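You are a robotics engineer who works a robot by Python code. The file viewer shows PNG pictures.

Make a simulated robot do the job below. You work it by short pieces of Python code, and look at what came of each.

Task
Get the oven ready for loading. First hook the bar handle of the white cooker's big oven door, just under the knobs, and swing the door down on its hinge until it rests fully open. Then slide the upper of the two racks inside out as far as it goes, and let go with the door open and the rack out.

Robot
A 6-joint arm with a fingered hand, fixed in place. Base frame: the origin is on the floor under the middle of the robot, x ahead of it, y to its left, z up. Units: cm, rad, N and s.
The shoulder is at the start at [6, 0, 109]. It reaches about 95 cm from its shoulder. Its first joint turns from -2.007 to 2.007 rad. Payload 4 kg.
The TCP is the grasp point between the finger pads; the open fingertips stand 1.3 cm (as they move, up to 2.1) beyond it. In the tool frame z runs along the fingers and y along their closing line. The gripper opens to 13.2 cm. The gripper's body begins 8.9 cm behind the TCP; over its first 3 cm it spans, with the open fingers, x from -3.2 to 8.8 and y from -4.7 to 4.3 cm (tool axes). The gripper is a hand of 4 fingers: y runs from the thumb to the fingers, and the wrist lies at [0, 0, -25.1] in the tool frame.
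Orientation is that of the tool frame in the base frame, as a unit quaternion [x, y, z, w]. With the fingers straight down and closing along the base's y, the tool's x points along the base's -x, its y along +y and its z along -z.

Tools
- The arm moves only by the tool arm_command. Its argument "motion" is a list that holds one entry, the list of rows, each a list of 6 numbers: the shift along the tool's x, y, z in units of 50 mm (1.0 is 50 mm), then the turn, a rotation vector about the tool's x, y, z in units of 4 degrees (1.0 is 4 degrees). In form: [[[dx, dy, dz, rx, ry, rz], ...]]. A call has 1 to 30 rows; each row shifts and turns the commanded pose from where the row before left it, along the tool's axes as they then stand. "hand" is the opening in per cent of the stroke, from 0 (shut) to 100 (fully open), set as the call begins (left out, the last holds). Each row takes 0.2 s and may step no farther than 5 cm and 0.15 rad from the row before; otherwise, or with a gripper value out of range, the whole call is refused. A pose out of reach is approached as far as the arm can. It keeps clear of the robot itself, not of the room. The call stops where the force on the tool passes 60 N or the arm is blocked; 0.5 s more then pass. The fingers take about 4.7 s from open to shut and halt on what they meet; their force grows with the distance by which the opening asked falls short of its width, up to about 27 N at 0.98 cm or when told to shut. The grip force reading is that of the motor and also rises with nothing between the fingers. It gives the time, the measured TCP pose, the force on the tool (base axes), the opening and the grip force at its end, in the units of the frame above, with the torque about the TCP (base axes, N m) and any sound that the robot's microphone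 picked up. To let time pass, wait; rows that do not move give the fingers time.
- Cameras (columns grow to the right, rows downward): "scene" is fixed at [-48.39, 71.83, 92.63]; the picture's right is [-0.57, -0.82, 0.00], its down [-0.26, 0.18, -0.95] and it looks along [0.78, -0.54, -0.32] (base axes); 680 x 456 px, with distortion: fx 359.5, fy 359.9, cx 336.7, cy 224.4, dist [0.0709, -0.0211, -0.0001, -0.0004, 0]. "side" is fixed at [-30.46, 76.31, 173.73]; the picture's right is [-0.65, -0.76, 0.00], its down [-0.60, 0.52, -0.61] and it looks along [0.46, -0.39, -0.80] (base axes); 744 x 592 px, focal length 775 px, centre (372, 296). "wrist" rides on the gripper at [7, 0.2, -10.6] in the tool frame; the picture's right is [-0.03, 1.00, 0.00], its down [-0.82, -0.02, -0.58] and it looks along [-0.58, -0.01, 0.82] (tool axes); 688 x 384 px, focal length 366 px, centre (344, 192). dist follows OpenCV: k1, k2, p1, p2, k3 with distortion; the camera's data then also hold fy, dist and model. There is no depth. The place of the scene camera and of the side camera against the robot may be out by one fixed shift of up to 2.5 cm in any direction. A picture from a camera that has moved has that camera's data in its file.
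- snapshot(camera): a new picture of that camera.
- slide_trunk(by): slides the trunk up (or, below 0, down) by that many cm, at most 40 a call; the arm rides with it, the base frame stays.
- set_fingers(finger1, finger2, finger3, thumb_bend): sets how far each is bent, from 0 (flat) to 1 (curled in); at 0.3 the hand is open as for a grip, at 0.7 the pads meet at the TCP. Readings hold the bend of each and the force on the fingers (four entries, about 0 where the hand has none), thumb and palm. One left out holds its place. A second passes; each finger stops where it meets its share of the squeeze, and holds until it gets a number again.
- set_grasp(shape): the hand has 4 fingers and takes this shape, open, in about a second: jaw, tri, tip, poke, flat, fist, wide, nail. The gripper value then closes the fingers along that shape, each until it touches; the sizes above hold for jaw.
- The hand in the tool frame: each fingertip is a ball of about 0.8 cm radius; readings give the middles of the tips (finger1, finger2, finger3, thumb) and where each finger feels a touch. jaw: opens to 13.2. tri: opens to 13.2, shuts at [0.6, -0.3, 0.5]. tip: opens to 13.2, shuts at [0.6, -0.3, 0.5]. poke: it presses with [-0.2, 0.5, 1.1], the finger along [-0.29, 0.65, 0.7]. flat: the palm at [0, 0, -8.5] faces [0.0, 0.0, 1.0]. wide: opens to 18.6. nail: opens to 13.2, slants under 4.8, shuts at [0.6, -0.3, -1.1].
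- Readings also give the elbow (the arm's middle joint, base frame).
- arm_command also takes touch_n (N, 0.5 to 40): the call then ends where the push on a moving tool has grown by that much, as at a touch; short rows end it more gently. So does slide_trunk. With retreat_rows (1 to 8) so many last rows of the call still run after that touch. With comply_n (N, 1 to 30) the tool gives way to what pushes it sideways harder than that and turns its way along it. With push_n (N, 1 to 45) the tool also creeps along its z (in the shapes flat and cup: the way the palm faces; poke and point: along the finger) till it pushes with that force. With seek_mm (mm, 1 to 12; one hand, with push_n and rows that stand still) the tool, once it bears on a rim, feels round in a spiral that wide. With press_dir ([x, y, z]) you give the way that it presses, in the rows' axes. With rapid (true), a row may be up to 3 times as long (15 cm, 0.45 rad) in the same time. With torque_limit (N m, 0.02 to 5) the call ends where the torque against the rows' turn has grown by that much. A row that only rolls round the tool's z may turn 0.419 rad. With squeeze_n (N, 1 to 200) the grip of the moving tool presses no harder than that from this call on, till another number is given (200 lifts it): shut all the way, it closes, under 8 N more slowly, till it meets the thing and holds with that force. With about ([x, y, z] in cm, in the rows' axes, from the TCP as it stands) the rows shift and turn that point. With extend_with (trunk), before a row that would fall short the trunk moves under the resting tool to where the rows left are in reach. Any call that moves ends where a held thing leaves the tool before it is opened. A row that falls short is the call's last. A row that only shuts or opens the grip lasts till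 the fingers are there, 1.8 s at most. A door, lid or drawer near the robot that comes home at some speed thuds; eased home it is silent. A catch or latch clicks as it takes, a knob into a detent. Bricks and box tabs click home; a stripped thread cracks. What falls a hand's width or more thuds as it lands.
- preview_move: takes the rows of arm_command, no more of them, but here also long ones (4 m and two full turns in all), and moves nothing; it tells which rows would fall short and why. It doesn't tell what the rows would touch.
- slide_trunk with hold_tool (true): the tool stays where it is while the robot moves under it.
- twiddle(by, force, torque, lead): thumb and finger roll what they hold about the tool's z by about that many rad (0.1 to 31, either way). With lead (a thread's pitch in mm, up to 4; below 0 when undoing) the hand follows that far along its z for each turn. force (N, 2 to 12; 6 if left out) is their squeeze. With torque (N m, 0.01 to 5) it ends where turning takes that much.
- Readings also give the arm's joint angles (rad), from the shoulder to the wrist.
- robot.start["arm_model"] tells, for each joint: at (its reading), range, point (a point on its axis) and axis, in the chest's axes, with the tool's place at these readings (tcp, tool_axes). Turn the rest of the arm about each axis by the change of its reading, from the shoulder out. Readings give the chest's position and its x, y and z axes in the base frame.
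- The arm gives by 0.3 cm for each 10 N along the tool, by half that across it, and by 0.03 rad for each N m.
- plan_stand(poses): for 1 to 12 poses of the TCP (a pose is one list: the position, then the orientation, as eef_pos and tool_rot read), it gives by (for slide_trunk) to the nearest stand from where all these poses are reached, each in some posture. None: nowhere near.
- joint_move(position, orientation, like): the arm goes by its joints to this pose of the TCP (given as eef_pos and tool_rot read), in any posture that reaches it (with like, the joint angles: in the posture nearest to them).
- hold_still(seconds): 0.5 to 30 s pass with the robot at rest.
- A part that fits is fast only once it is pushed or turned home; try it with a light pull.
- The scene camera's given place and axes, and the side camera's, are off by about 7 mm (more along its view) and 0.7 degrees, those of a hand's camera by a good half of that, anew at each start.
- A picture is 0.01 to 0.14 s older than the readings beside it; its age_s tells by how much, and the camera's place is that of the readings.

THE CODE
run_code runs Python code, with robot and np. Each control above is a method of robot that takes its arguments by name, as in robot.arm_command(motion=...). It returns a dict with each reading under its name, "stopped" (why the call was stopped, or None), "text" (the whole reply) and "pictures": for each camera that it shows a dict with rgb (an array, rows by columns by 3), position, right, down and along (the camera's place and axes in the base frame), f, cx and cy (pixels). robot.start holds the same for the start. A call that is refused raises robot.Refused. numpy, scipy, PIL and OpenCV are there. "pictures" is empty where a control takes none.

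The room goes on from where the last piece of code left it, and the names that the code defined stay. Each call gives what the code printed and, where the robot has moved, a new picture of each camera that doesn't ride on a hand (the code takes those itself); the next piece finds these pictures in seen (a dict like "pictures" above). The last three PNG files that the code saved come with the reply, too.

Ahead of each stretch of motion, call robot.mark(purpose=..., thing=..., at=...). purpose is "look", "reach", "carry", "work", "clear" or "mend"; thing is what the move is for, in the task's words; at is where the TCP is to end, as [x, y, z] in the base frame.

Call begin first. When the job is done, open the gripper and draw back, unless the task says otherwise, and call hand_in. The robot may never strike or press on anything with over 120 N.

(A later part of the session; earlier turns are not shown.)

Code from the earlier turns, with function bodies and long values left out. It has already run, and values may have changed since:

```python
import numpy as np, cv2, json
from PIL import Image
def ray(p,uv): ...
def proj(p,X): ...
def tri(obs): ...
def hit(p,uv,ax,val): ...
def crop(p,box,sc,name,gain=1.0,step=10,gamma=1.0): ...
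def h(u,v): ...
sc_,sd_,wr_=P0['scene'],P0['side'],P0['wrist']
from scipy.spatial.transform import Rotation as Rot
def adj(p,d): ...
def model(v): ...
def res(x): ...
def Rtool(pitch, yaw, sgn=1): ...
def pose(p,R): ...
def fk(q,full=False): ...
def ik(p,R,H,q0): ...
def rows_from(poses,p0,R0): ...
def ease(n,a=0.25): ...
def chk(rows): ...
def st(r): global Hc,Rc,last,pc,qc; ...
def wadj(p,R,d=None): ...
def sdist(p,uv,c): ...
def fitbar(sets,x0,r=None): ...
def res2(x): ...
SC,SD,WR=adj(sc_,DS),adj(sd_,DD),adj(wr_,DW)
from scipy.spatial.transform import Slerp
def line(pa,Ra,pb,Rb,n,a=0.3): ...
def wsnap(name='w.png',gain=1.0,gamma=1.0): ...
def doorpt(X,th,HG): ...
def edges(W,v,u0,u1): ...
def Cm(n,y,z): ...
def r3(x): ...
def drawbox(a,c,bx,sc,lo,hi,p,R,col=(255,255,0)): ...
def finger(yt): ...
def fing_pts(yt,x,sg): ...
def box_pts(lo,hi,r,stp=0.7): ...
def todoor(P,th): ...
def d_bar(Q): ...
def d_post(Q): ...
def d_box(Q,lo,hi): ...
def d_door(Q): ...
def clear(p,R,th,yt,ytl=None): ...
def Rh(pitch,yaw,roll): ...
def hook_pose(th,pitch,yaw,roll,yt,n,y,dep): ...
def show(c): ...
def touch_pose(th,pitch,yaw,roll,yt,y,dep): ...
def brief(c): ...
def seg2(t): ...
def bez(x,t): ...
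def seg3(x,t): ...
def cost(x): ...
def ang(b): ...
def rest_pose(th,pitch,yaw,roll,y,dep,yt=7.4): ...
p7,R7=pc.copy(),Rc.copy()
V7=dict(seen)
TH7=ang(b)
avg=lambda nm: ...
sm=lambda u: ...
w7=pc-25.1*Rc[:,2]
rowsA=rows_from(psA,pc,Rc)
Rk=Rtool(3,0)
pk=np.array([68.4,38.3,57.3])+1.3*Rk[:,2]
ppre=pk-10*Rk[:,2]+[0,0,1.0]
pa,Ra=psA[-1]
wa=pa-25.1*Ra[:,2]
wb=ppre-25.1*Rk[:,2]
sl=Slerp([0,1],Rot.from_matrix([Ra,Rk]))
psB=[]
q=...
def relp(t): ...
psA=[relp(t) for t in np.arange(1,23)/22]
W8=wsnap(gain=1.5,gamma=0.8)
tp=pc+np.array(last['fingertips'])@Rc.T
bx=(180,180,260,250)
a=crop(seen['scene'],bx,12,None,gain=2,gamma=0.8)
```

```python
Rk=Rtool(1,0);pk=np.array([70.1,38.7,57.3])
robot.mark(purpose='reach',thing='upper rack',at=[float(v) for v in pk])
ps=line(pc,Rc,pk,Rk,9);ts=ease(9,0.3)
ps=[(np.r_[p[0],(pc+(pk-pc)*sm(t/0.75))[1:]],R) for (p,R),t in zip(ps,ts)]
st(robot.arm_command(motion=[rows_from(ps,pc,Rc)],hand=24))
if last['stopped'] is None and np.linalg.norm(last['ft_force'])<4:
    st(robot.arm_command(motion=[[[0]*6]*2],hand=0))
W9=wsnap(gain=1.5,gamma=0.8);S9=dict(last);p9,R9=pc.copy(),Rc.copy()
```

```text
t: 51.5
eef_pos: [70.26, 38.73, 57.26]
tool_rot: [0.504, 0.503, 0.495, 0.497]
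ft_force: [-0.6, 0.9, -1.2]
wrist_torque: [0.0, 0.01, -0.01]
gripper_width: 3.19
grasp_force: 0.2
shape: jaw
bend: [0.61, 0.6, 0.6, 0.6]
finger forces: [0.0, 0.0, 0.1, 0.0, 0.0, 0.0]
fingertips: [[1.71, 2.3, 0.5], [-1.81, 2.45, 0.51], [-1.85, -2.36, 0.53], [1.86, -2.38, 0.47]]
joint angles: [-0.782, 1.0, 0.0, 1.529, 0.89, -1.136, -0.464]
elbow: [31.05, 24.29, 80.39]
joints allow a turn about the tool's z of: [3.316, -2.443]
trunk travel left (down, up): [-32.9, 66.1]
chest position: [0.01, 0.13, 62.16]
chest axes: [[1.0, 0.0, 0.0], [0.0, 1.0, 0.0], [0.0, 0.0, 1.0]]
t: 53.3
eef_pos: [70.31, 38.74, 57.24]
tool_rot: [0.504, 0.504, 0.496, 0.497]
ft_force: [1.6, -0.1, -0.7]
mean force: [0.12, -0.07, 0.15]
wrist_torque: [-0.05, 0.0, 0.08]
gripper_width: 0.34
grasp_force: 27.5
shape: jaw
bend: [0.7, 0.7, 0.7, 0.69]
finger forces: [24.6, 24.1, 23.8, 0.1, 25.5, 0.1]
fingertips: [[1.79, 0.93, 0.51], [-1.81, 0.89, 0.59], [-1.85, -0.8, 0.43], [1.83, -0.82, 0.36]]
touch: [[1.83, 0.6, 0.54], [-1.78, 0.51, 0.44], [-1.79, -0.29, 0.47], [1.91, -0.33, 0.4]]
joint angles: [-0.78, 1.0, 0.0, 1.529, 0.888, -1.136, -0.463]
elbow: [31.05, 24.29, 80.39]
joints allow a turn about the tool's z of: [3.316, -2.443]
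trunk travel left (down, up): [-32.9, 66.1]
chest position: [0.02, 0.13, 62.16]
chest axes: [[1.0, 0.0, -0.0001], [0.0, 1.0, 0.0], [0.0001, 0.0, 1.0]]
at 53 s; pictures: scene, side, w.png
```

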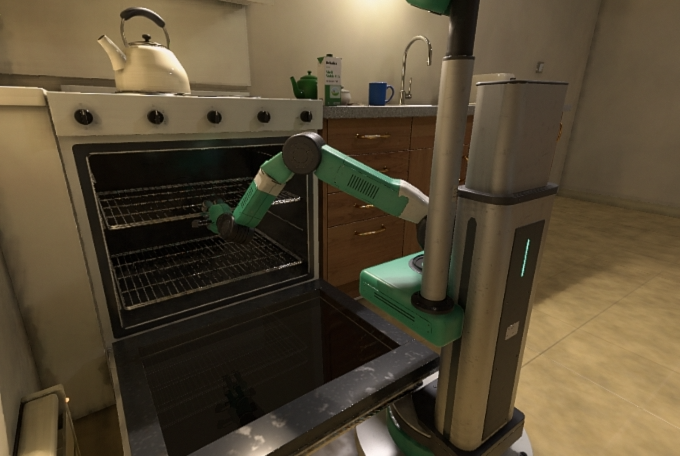

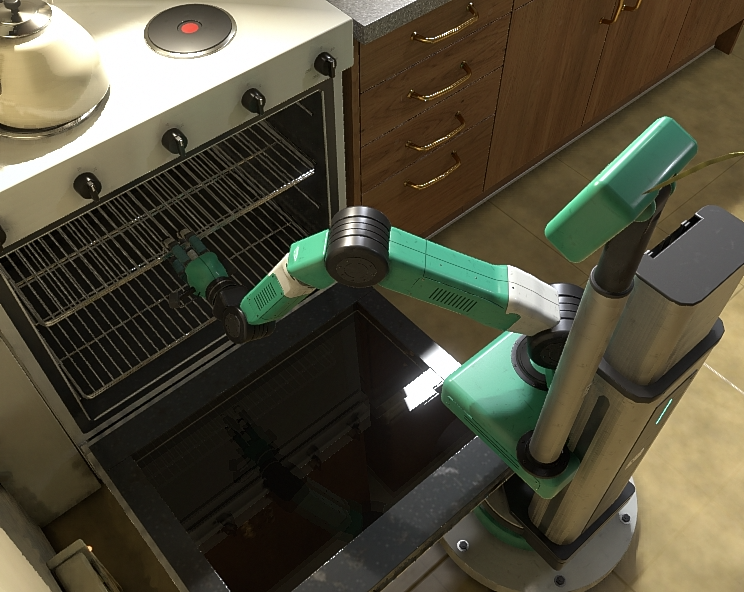

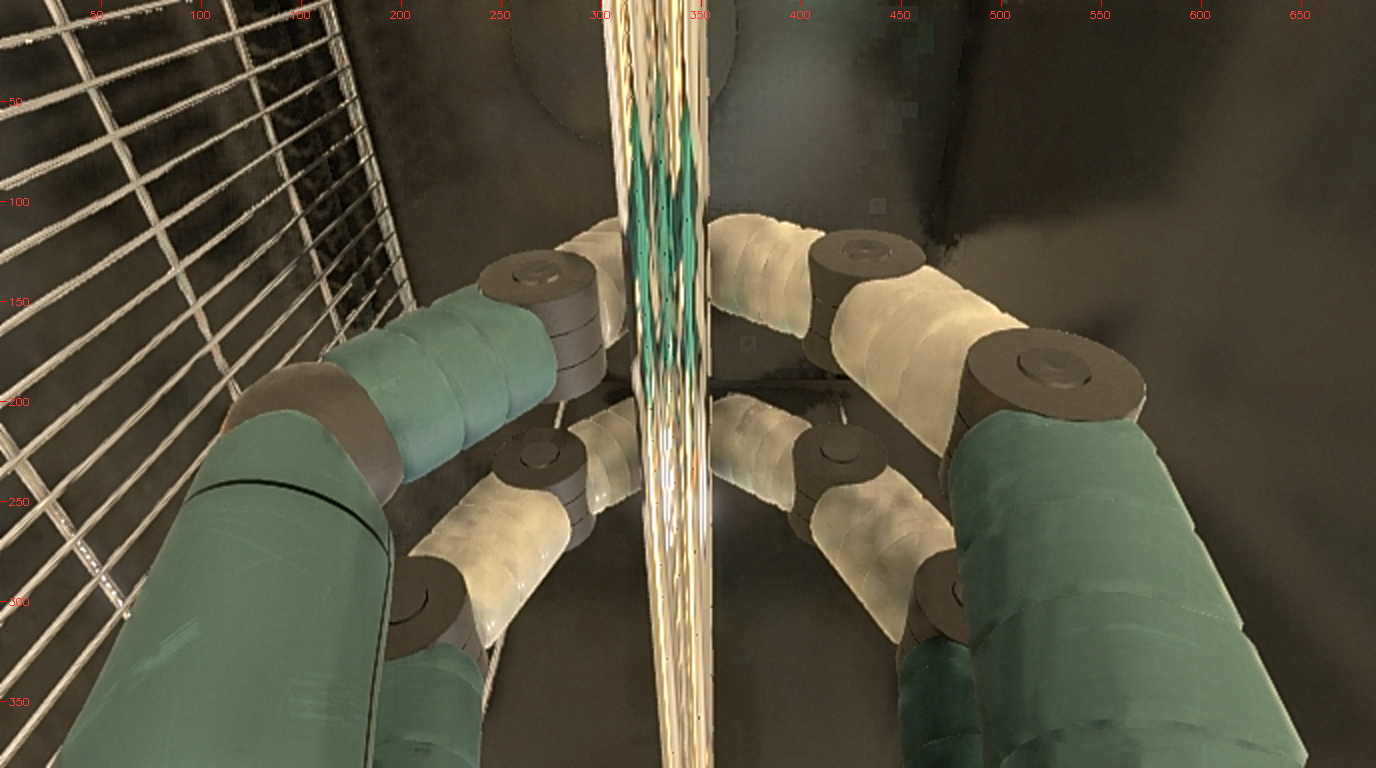

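```python
robot.mark(purpose='work',thing='upper rack',at=[38.0,float(pk[1]),float(pk[2])])
ps=line(pc,Rc,pc-[15,0,0],Rc,12,0.3)
st(robot.arm_command(motion=[rows_from(ps,pc,Rc)],comply_n=8))
if last['stopped'] is None and np.linalg.norm(last['ft_force'])<18 and last['grasp_force']>15:
    ps=[(pc-[1.0*i,0,0],Rc) for i in range(1,25)]
    st(robot.arm_command(motion=[rows_from(ps,pc,Rc)],comply_n=8,touch_n=14))
W10=wsnap(gain=1.5,gamma=0.8);S10=dict(last);print('travel',p9-pc)
```

```text
t: 56.2
eef_pos: [55.33, 38.79, 57.32]
tool_rot: [0.503, 0.505, 0.496, 0.496]
ft_force: [-0.1, 1.4, 0.5]
wrist_torque: [-0.01, -0.01, 0.05]
gripper_width: 0.35
grasp_force: 27.3
shape: jaw
bend: [0.7, 0.7, 0.7, 0.69]
finger forces: [25.1, 24.5, 24.0, 0.0, 25.8, 0.0]
fingertips: [[1.79, 0.93, 0.51], [-1.81, 0.89, 0.59], [-1.85, -0.8, 0.43], [1.83, -0.82, 0.36]]
touch: [[1.77, 0.42, 0.58], [-1.79, 0.47, 0.45], [-1.78, -0.26, 0.47], [1.97, -0.31, 0.37]]
joint angles: [-1.016, 0.862, 0.0, 1.937, 1.045, -1.377, -0.295]
elbow: [23.22, 27.2, 84.53]
joints allow a turn about the tool's z of: [3.142, -2.618]
trunk travel left (down, up): [-32.9, 66.1]
chest position: [0.01, 0.13, 62.16]
chest axes: [[1.0, 0.0, -0.0001], [0.0, 1.0, -0.0001], [0.0001, 0.0001, 1.0]]
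t: 61.5
eef_pos: [44.21, 38.77, 57.19]
tool_rot: [0.503, 0.505, 0.496, 0.496]
ft_force: [3.4, 0.9, 0.9]
wrist_torque: [-0.05, -0.04, 0.07]
gripper_width: 0.35
grasp_force: 27.3
shape: jaw
bend: [0.7, 0.7, 0.7, 0.69]
finger forces: [25.4, 24.6, 23.9, 0.1, 25.8, 0.1]
fingertips: [[1.79, 0.93, 0.51], [-1.81, 0.89, 0.59], [-1.85, -0.8, 0.43], [1.83, -0.82, 0.36]]
touch: [[1.83, 0.55, 0.45], [-1.78, 0.44, 0.56], [-1.81, -0.29, 0.46], [1.86, -0.3, 0.46]]
joint angles: [-1.243, 0.815, 0.0, 2.112, 1.253, -1.487, -0.204]
elbow: [16.09, 29.43, 86.03]
joints allow a turn about the tool's z of: [3.142, -2.793]
trunk travel left (down, up): [-32.8, 66.2]
chest position: [0.02, 0.13, 62.16]
chest axes: [[1.0, 0.0, -0.0001], [0.0, 1.0, 0.0], [0.0001, 0.0, 1.0]]
stopped in row 13: the force on the tool changed by as much as was asked; the commanded pose now lies on the row's line, as far along as the tool got
travel [26.1  -0.03  0.05]
at 61 s; pictures: scene, side, w.png
```

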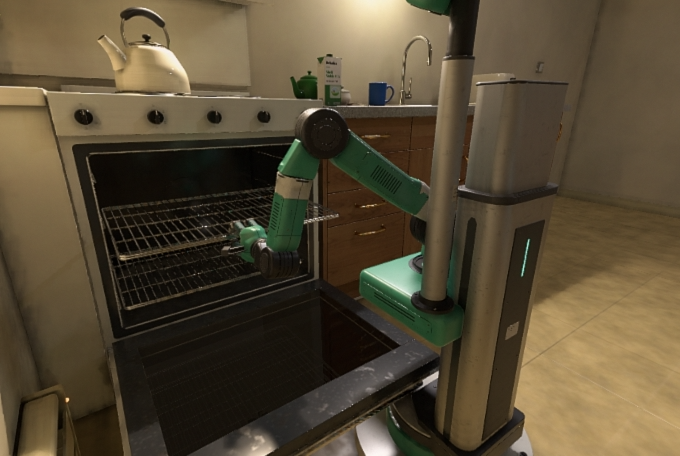

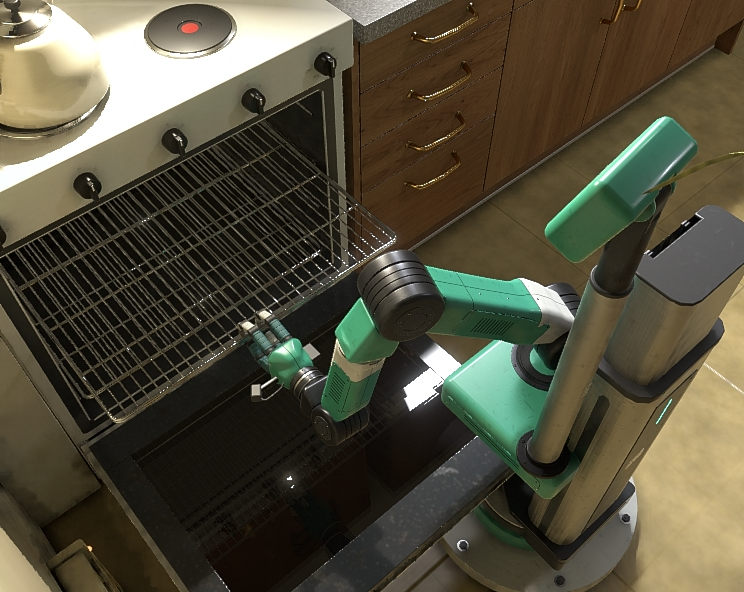

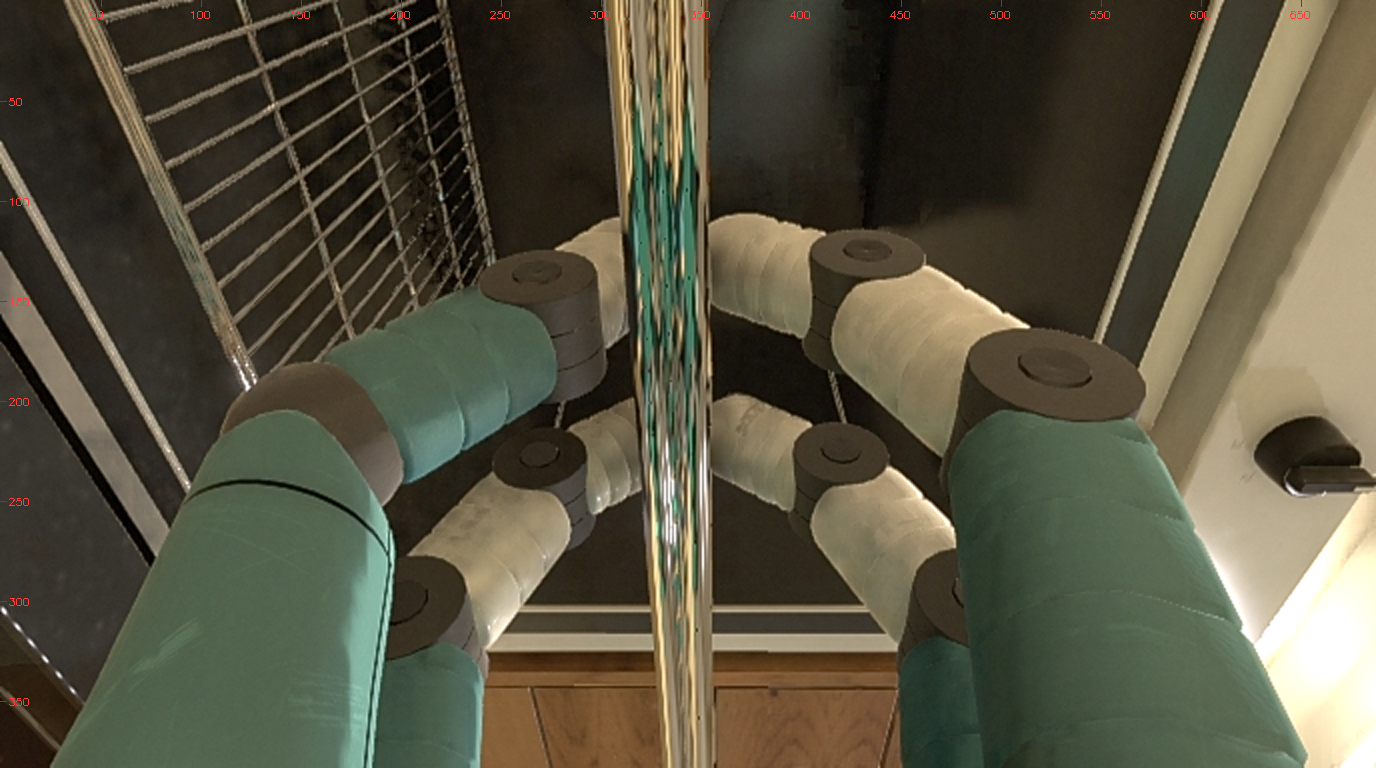

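```python
p10=pc.copy()
robot.mark(purpose='work',thing='upper rack',at=[float(v) for v in pc-[0.5,0,0]])
ps=[(pc-[0.2*i,0,0],Rc) for i in range(1,5)]
st(robot.arm_command(motion=[rows_from(ps,pc,Rc)],touch_n=28));print('moved',p10-pc)
```

```text
t: 62.5
eef_pos: [44.32, 38.93, 57.29]
tool_rot: [0.504, 0.505, 0.496, 0.495]
ft_force: [22.3, 3.9, -0.9]
wrist_torque: [-0.02, -0.01, 0.06]
gripper_width: 0.34
grasp_force: 26.5
shape: jaw
bend: [0.7, 0.7, 0.7, 0.69]
finger forces: [23.5, 23.0, 23.5, 0.1, 24.9, 0.1]
fingertips: [[1.79, 0.93, 0.51], [-1.81, 0.89, 0.59], [-1.85, -0.8, 0.43], [1.91, -0.85, 0.48]]
touch: [[1.86, 0.52, 0.5], [-1.78, 0.52, 0.55], [-1.82, -0.24, 0.52], [1.86, -0.31, 0.42]]
joint angles: [-1.246, 0.813, 0.0, 2.114, 1.257, -1.487, -0.204]
elbow: [16.09, 29.06, 86.37]
joints allow a turn about the tool's z of: [3.142, -2.793]
trunk travel left (down, up): [-32.8, 66.2]
chest position: [0.13, 0.08, 62.03]
chest axes: [[1.0, 0.0, -0.0013], [0.0, 1.0, -0.0003], [0.0013, 0.0003, 1.0]]
moved [-0.11 -0.16 -0.1 ]
at 63 s; pictures: scene, side
```

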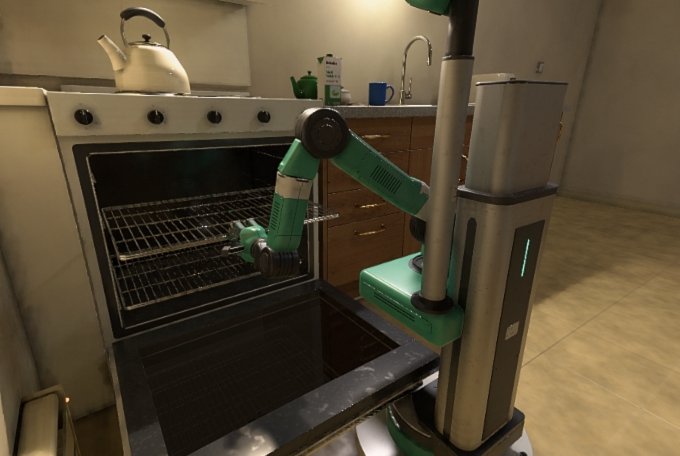

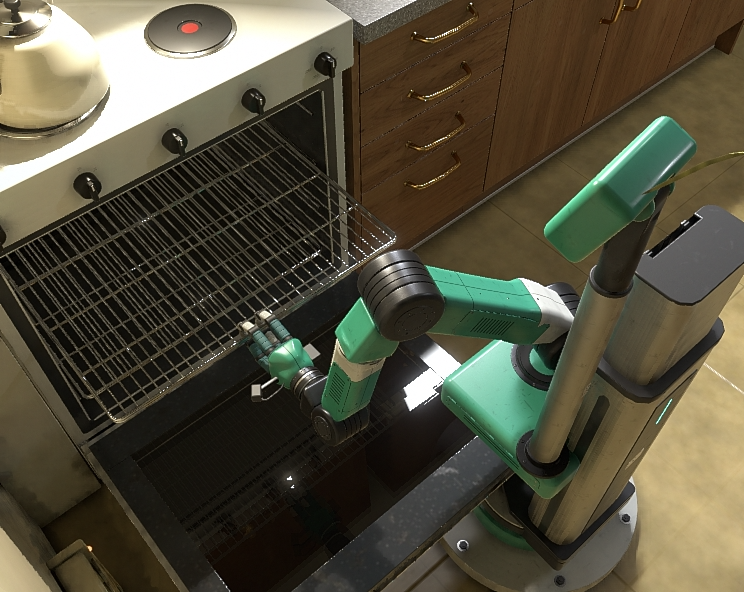

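```python
pf=pc+[-15,0,0]
robot.mark(purpose='clear',thing='upper rack',at=[float(v) for v in pf])
st(robot.arm_command(motion=[[[0]*6]],hand=30))
if last['gripper_width']>2.5 and max(last['finger forces'])<1:
    rows=rows_from(line(pc,Rc,pf,Rc,16),pc,Rc);t1=robot.preview_move(motion=[rows])['text'];print(t1)
    if t1.startswith('every'): st(robot.arm_command(motion=[rows],hand=100))
W11=wsnap(gain=1.3,gamma=0.85)
```

```text
t: 64.5
eef_pos: [44.25, 38.79, 57.27]
tool_rot: [0.505, 0.504, 0.496, 0.496]
ft_force: [-0.1, -0.2, 0.3]
mean force: [-0.12, -0.2, -0.01]
wrist_torque: [0.01, 0.02, -0.05]
gripper_width: 4.01
grasp_force: 0.0
shape: jaw
bend: [0.58, 0.58, 0.58, 0.58]
finger forces: [0.0, 0.1, 0.0, 0.0, 0.0, 0.0]
fingertips: [[1.8, 2.84, 0.44], [-1.77, 2.82, 0.53], [-1.88, -2.89, 0.47], [1.84, -2.75, 0.52]]
joint angles: [-1.243, 0.815, 0.0, 2.11, 1.255, -1.485, -0.206]
elbow: [16.0, 29.31, 86.43]
joints allow a turn about the tool's z of: [3.142, -2.793]
trunk travel left (down, up): [-32.8, 66.2]
chest position: [0.03, -0.01, 62.1]
chest axes: [[1.0, 0.0, 0.0], [0.0, 1.0, 0.0], [0.0, 0.0, 1.0]]
every row is in reach
fingertips at the last pose, as now bent (base frame): [[29.1, 40.7, 60.0], [29.1, 37.1, 60.0], [29.0, 37.1, 54.4], [29.0, 40.8, 54.5]]
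t: 68.1
eef_pos: [28.43, 38.79, 57.23]
tool_rot: [0.504, 0.504, 0.497, 0.496]
ft_force: [0.1, 0.4, -0.2]
wrist_torque: [0.01, 0.0, 0.01]
gripper_width: 13.14
grasp_force: 0.0
shape: jaw
bend: [0.3, 0.3, 0.3, 0.3]
finger forces: [0.0, 0.0, 0.1, 0.0, 0.0, 0.0]
fingertips: [[1.84, 7.42, 0.5], [-1.76, 7.39, 0.56], [-1.79, -7.43, 0.49], [1.91, -7.36, 0.47]]
joint angles: [-1.639, 0.798, 0.0, 2.185, 1.641, -1.566, -0.159]
elbow: [3.71, 30.4, 86.79]
joints allow a turn about the tool's z of: [3.142, -2.793]
trunk travel left (down, up): [-32.8, 66.2]
chest position: [0.03, -0.01, 62.1]
chest axes: [[1.0, 0.0, 0.0], [0.0, 1.0, 0.0], [0.0, 0.0, 1.0]]
at 68 s; pictures: scene, side, w.png
```

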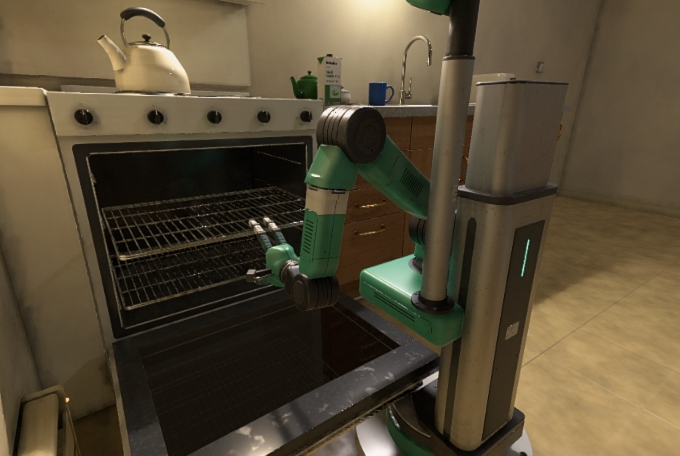

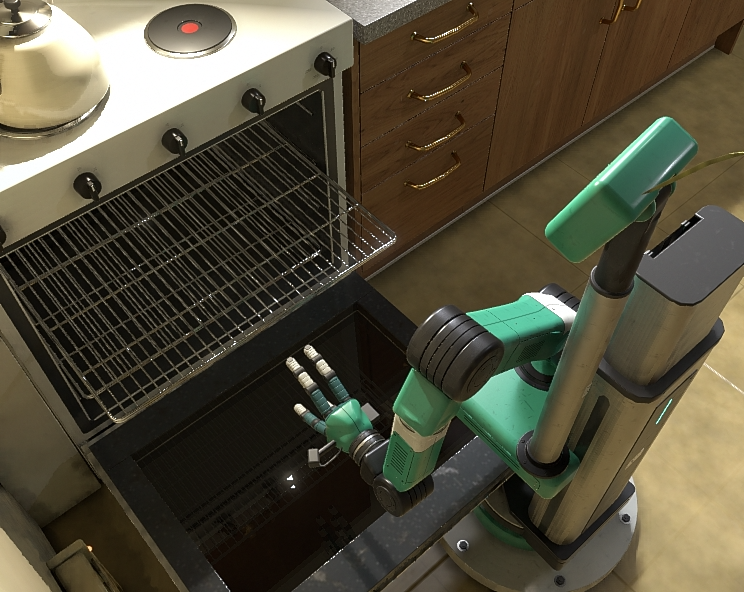

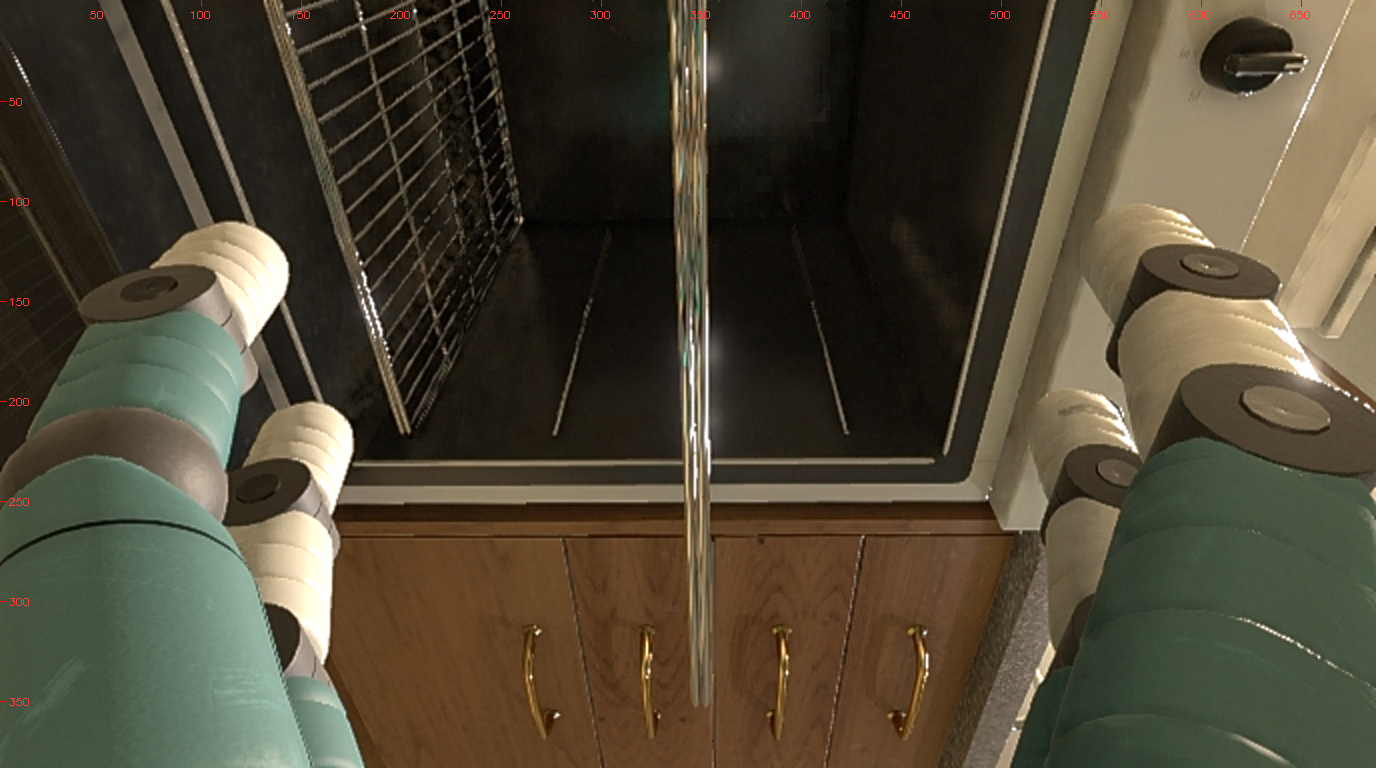

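```python
print('rack corners',hit(SD,(117,421),2,57.3),hit(SD,(397,240),2,57.3))
def shift(a,b,bx):
    x0,y0,x1,y1=bx;g=lambda p:p['rgb'][y0:y1,x0:x1].astype(np.float32).mean(2)
    return np.round(cv2.phaseCorrelate(g(a),g(b),cv2.createHanningWindow((x1-x0,y1-y0),cv2.CV_32F))[0],2)
print('door vs pressed on stop',shift(V7['scene'],seen['scene'],(115,390,300,456)))
print('kettle',shift(sc_,seen['scene'],(90,0,200,95)),'knobs',shift(sd_,seen['side'],(60,110,200,200)))
Image.fromarray(np.vstack([crop(sc_,(50,0,350,140),4,None,step=50),crop(seen['scene'],(50,0,350,140),4,None,step=50)])).save('a.png')
```

```text
rack corners [42.64 67.37 57.3 ] [42.22  5.53 57.3 ]
door vs pressed on stop [0.04 0.03]
kettle [-0.    0.01] knobs [-0.05  0.03]
at 68 s; pictures: a.png
```

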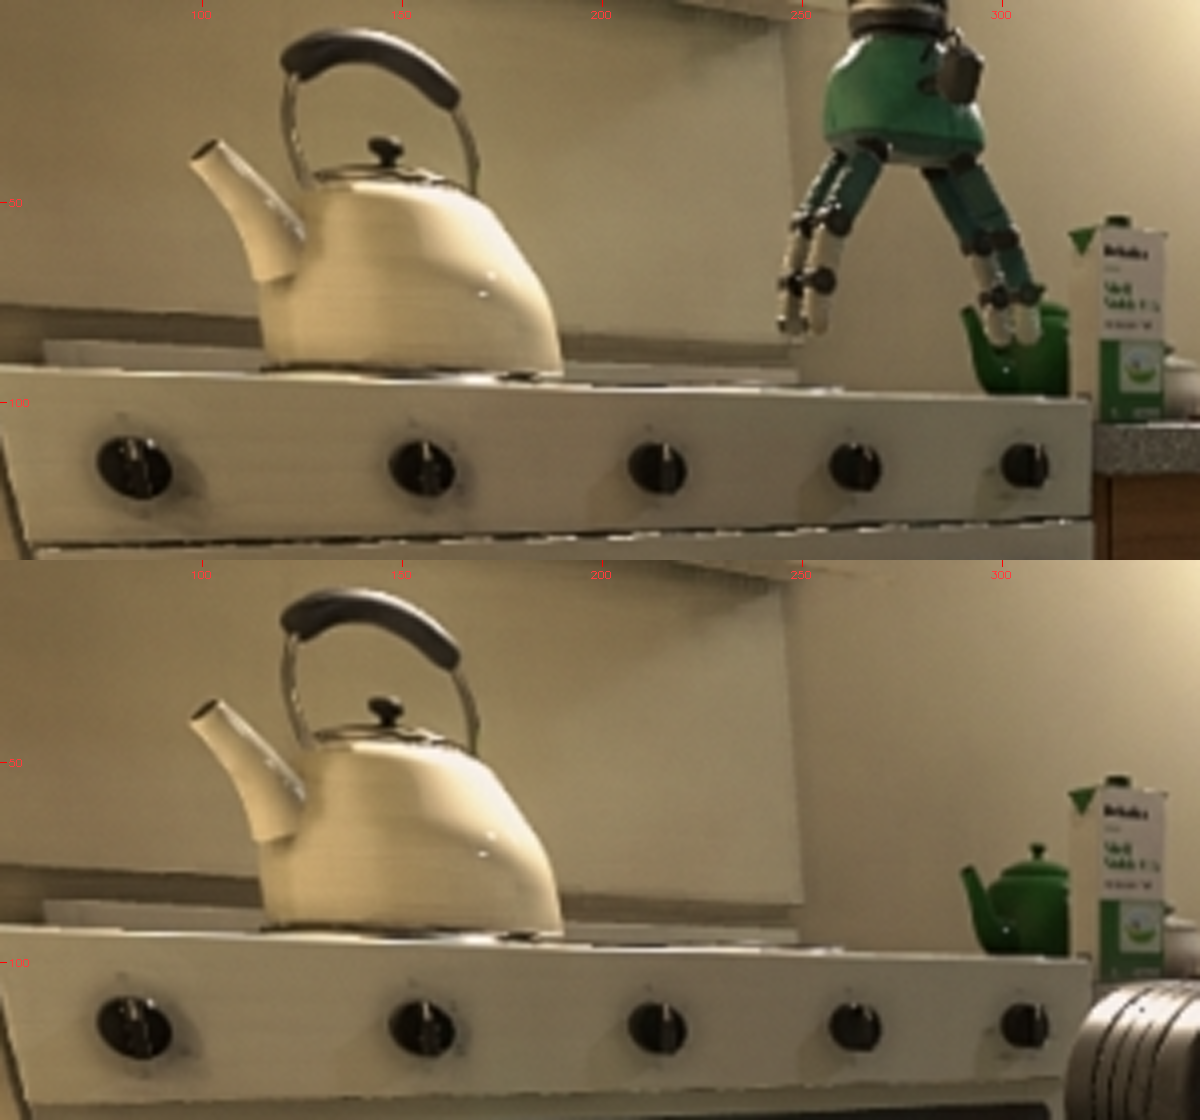

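Request:
hand_in()

```text
Handed in.
```

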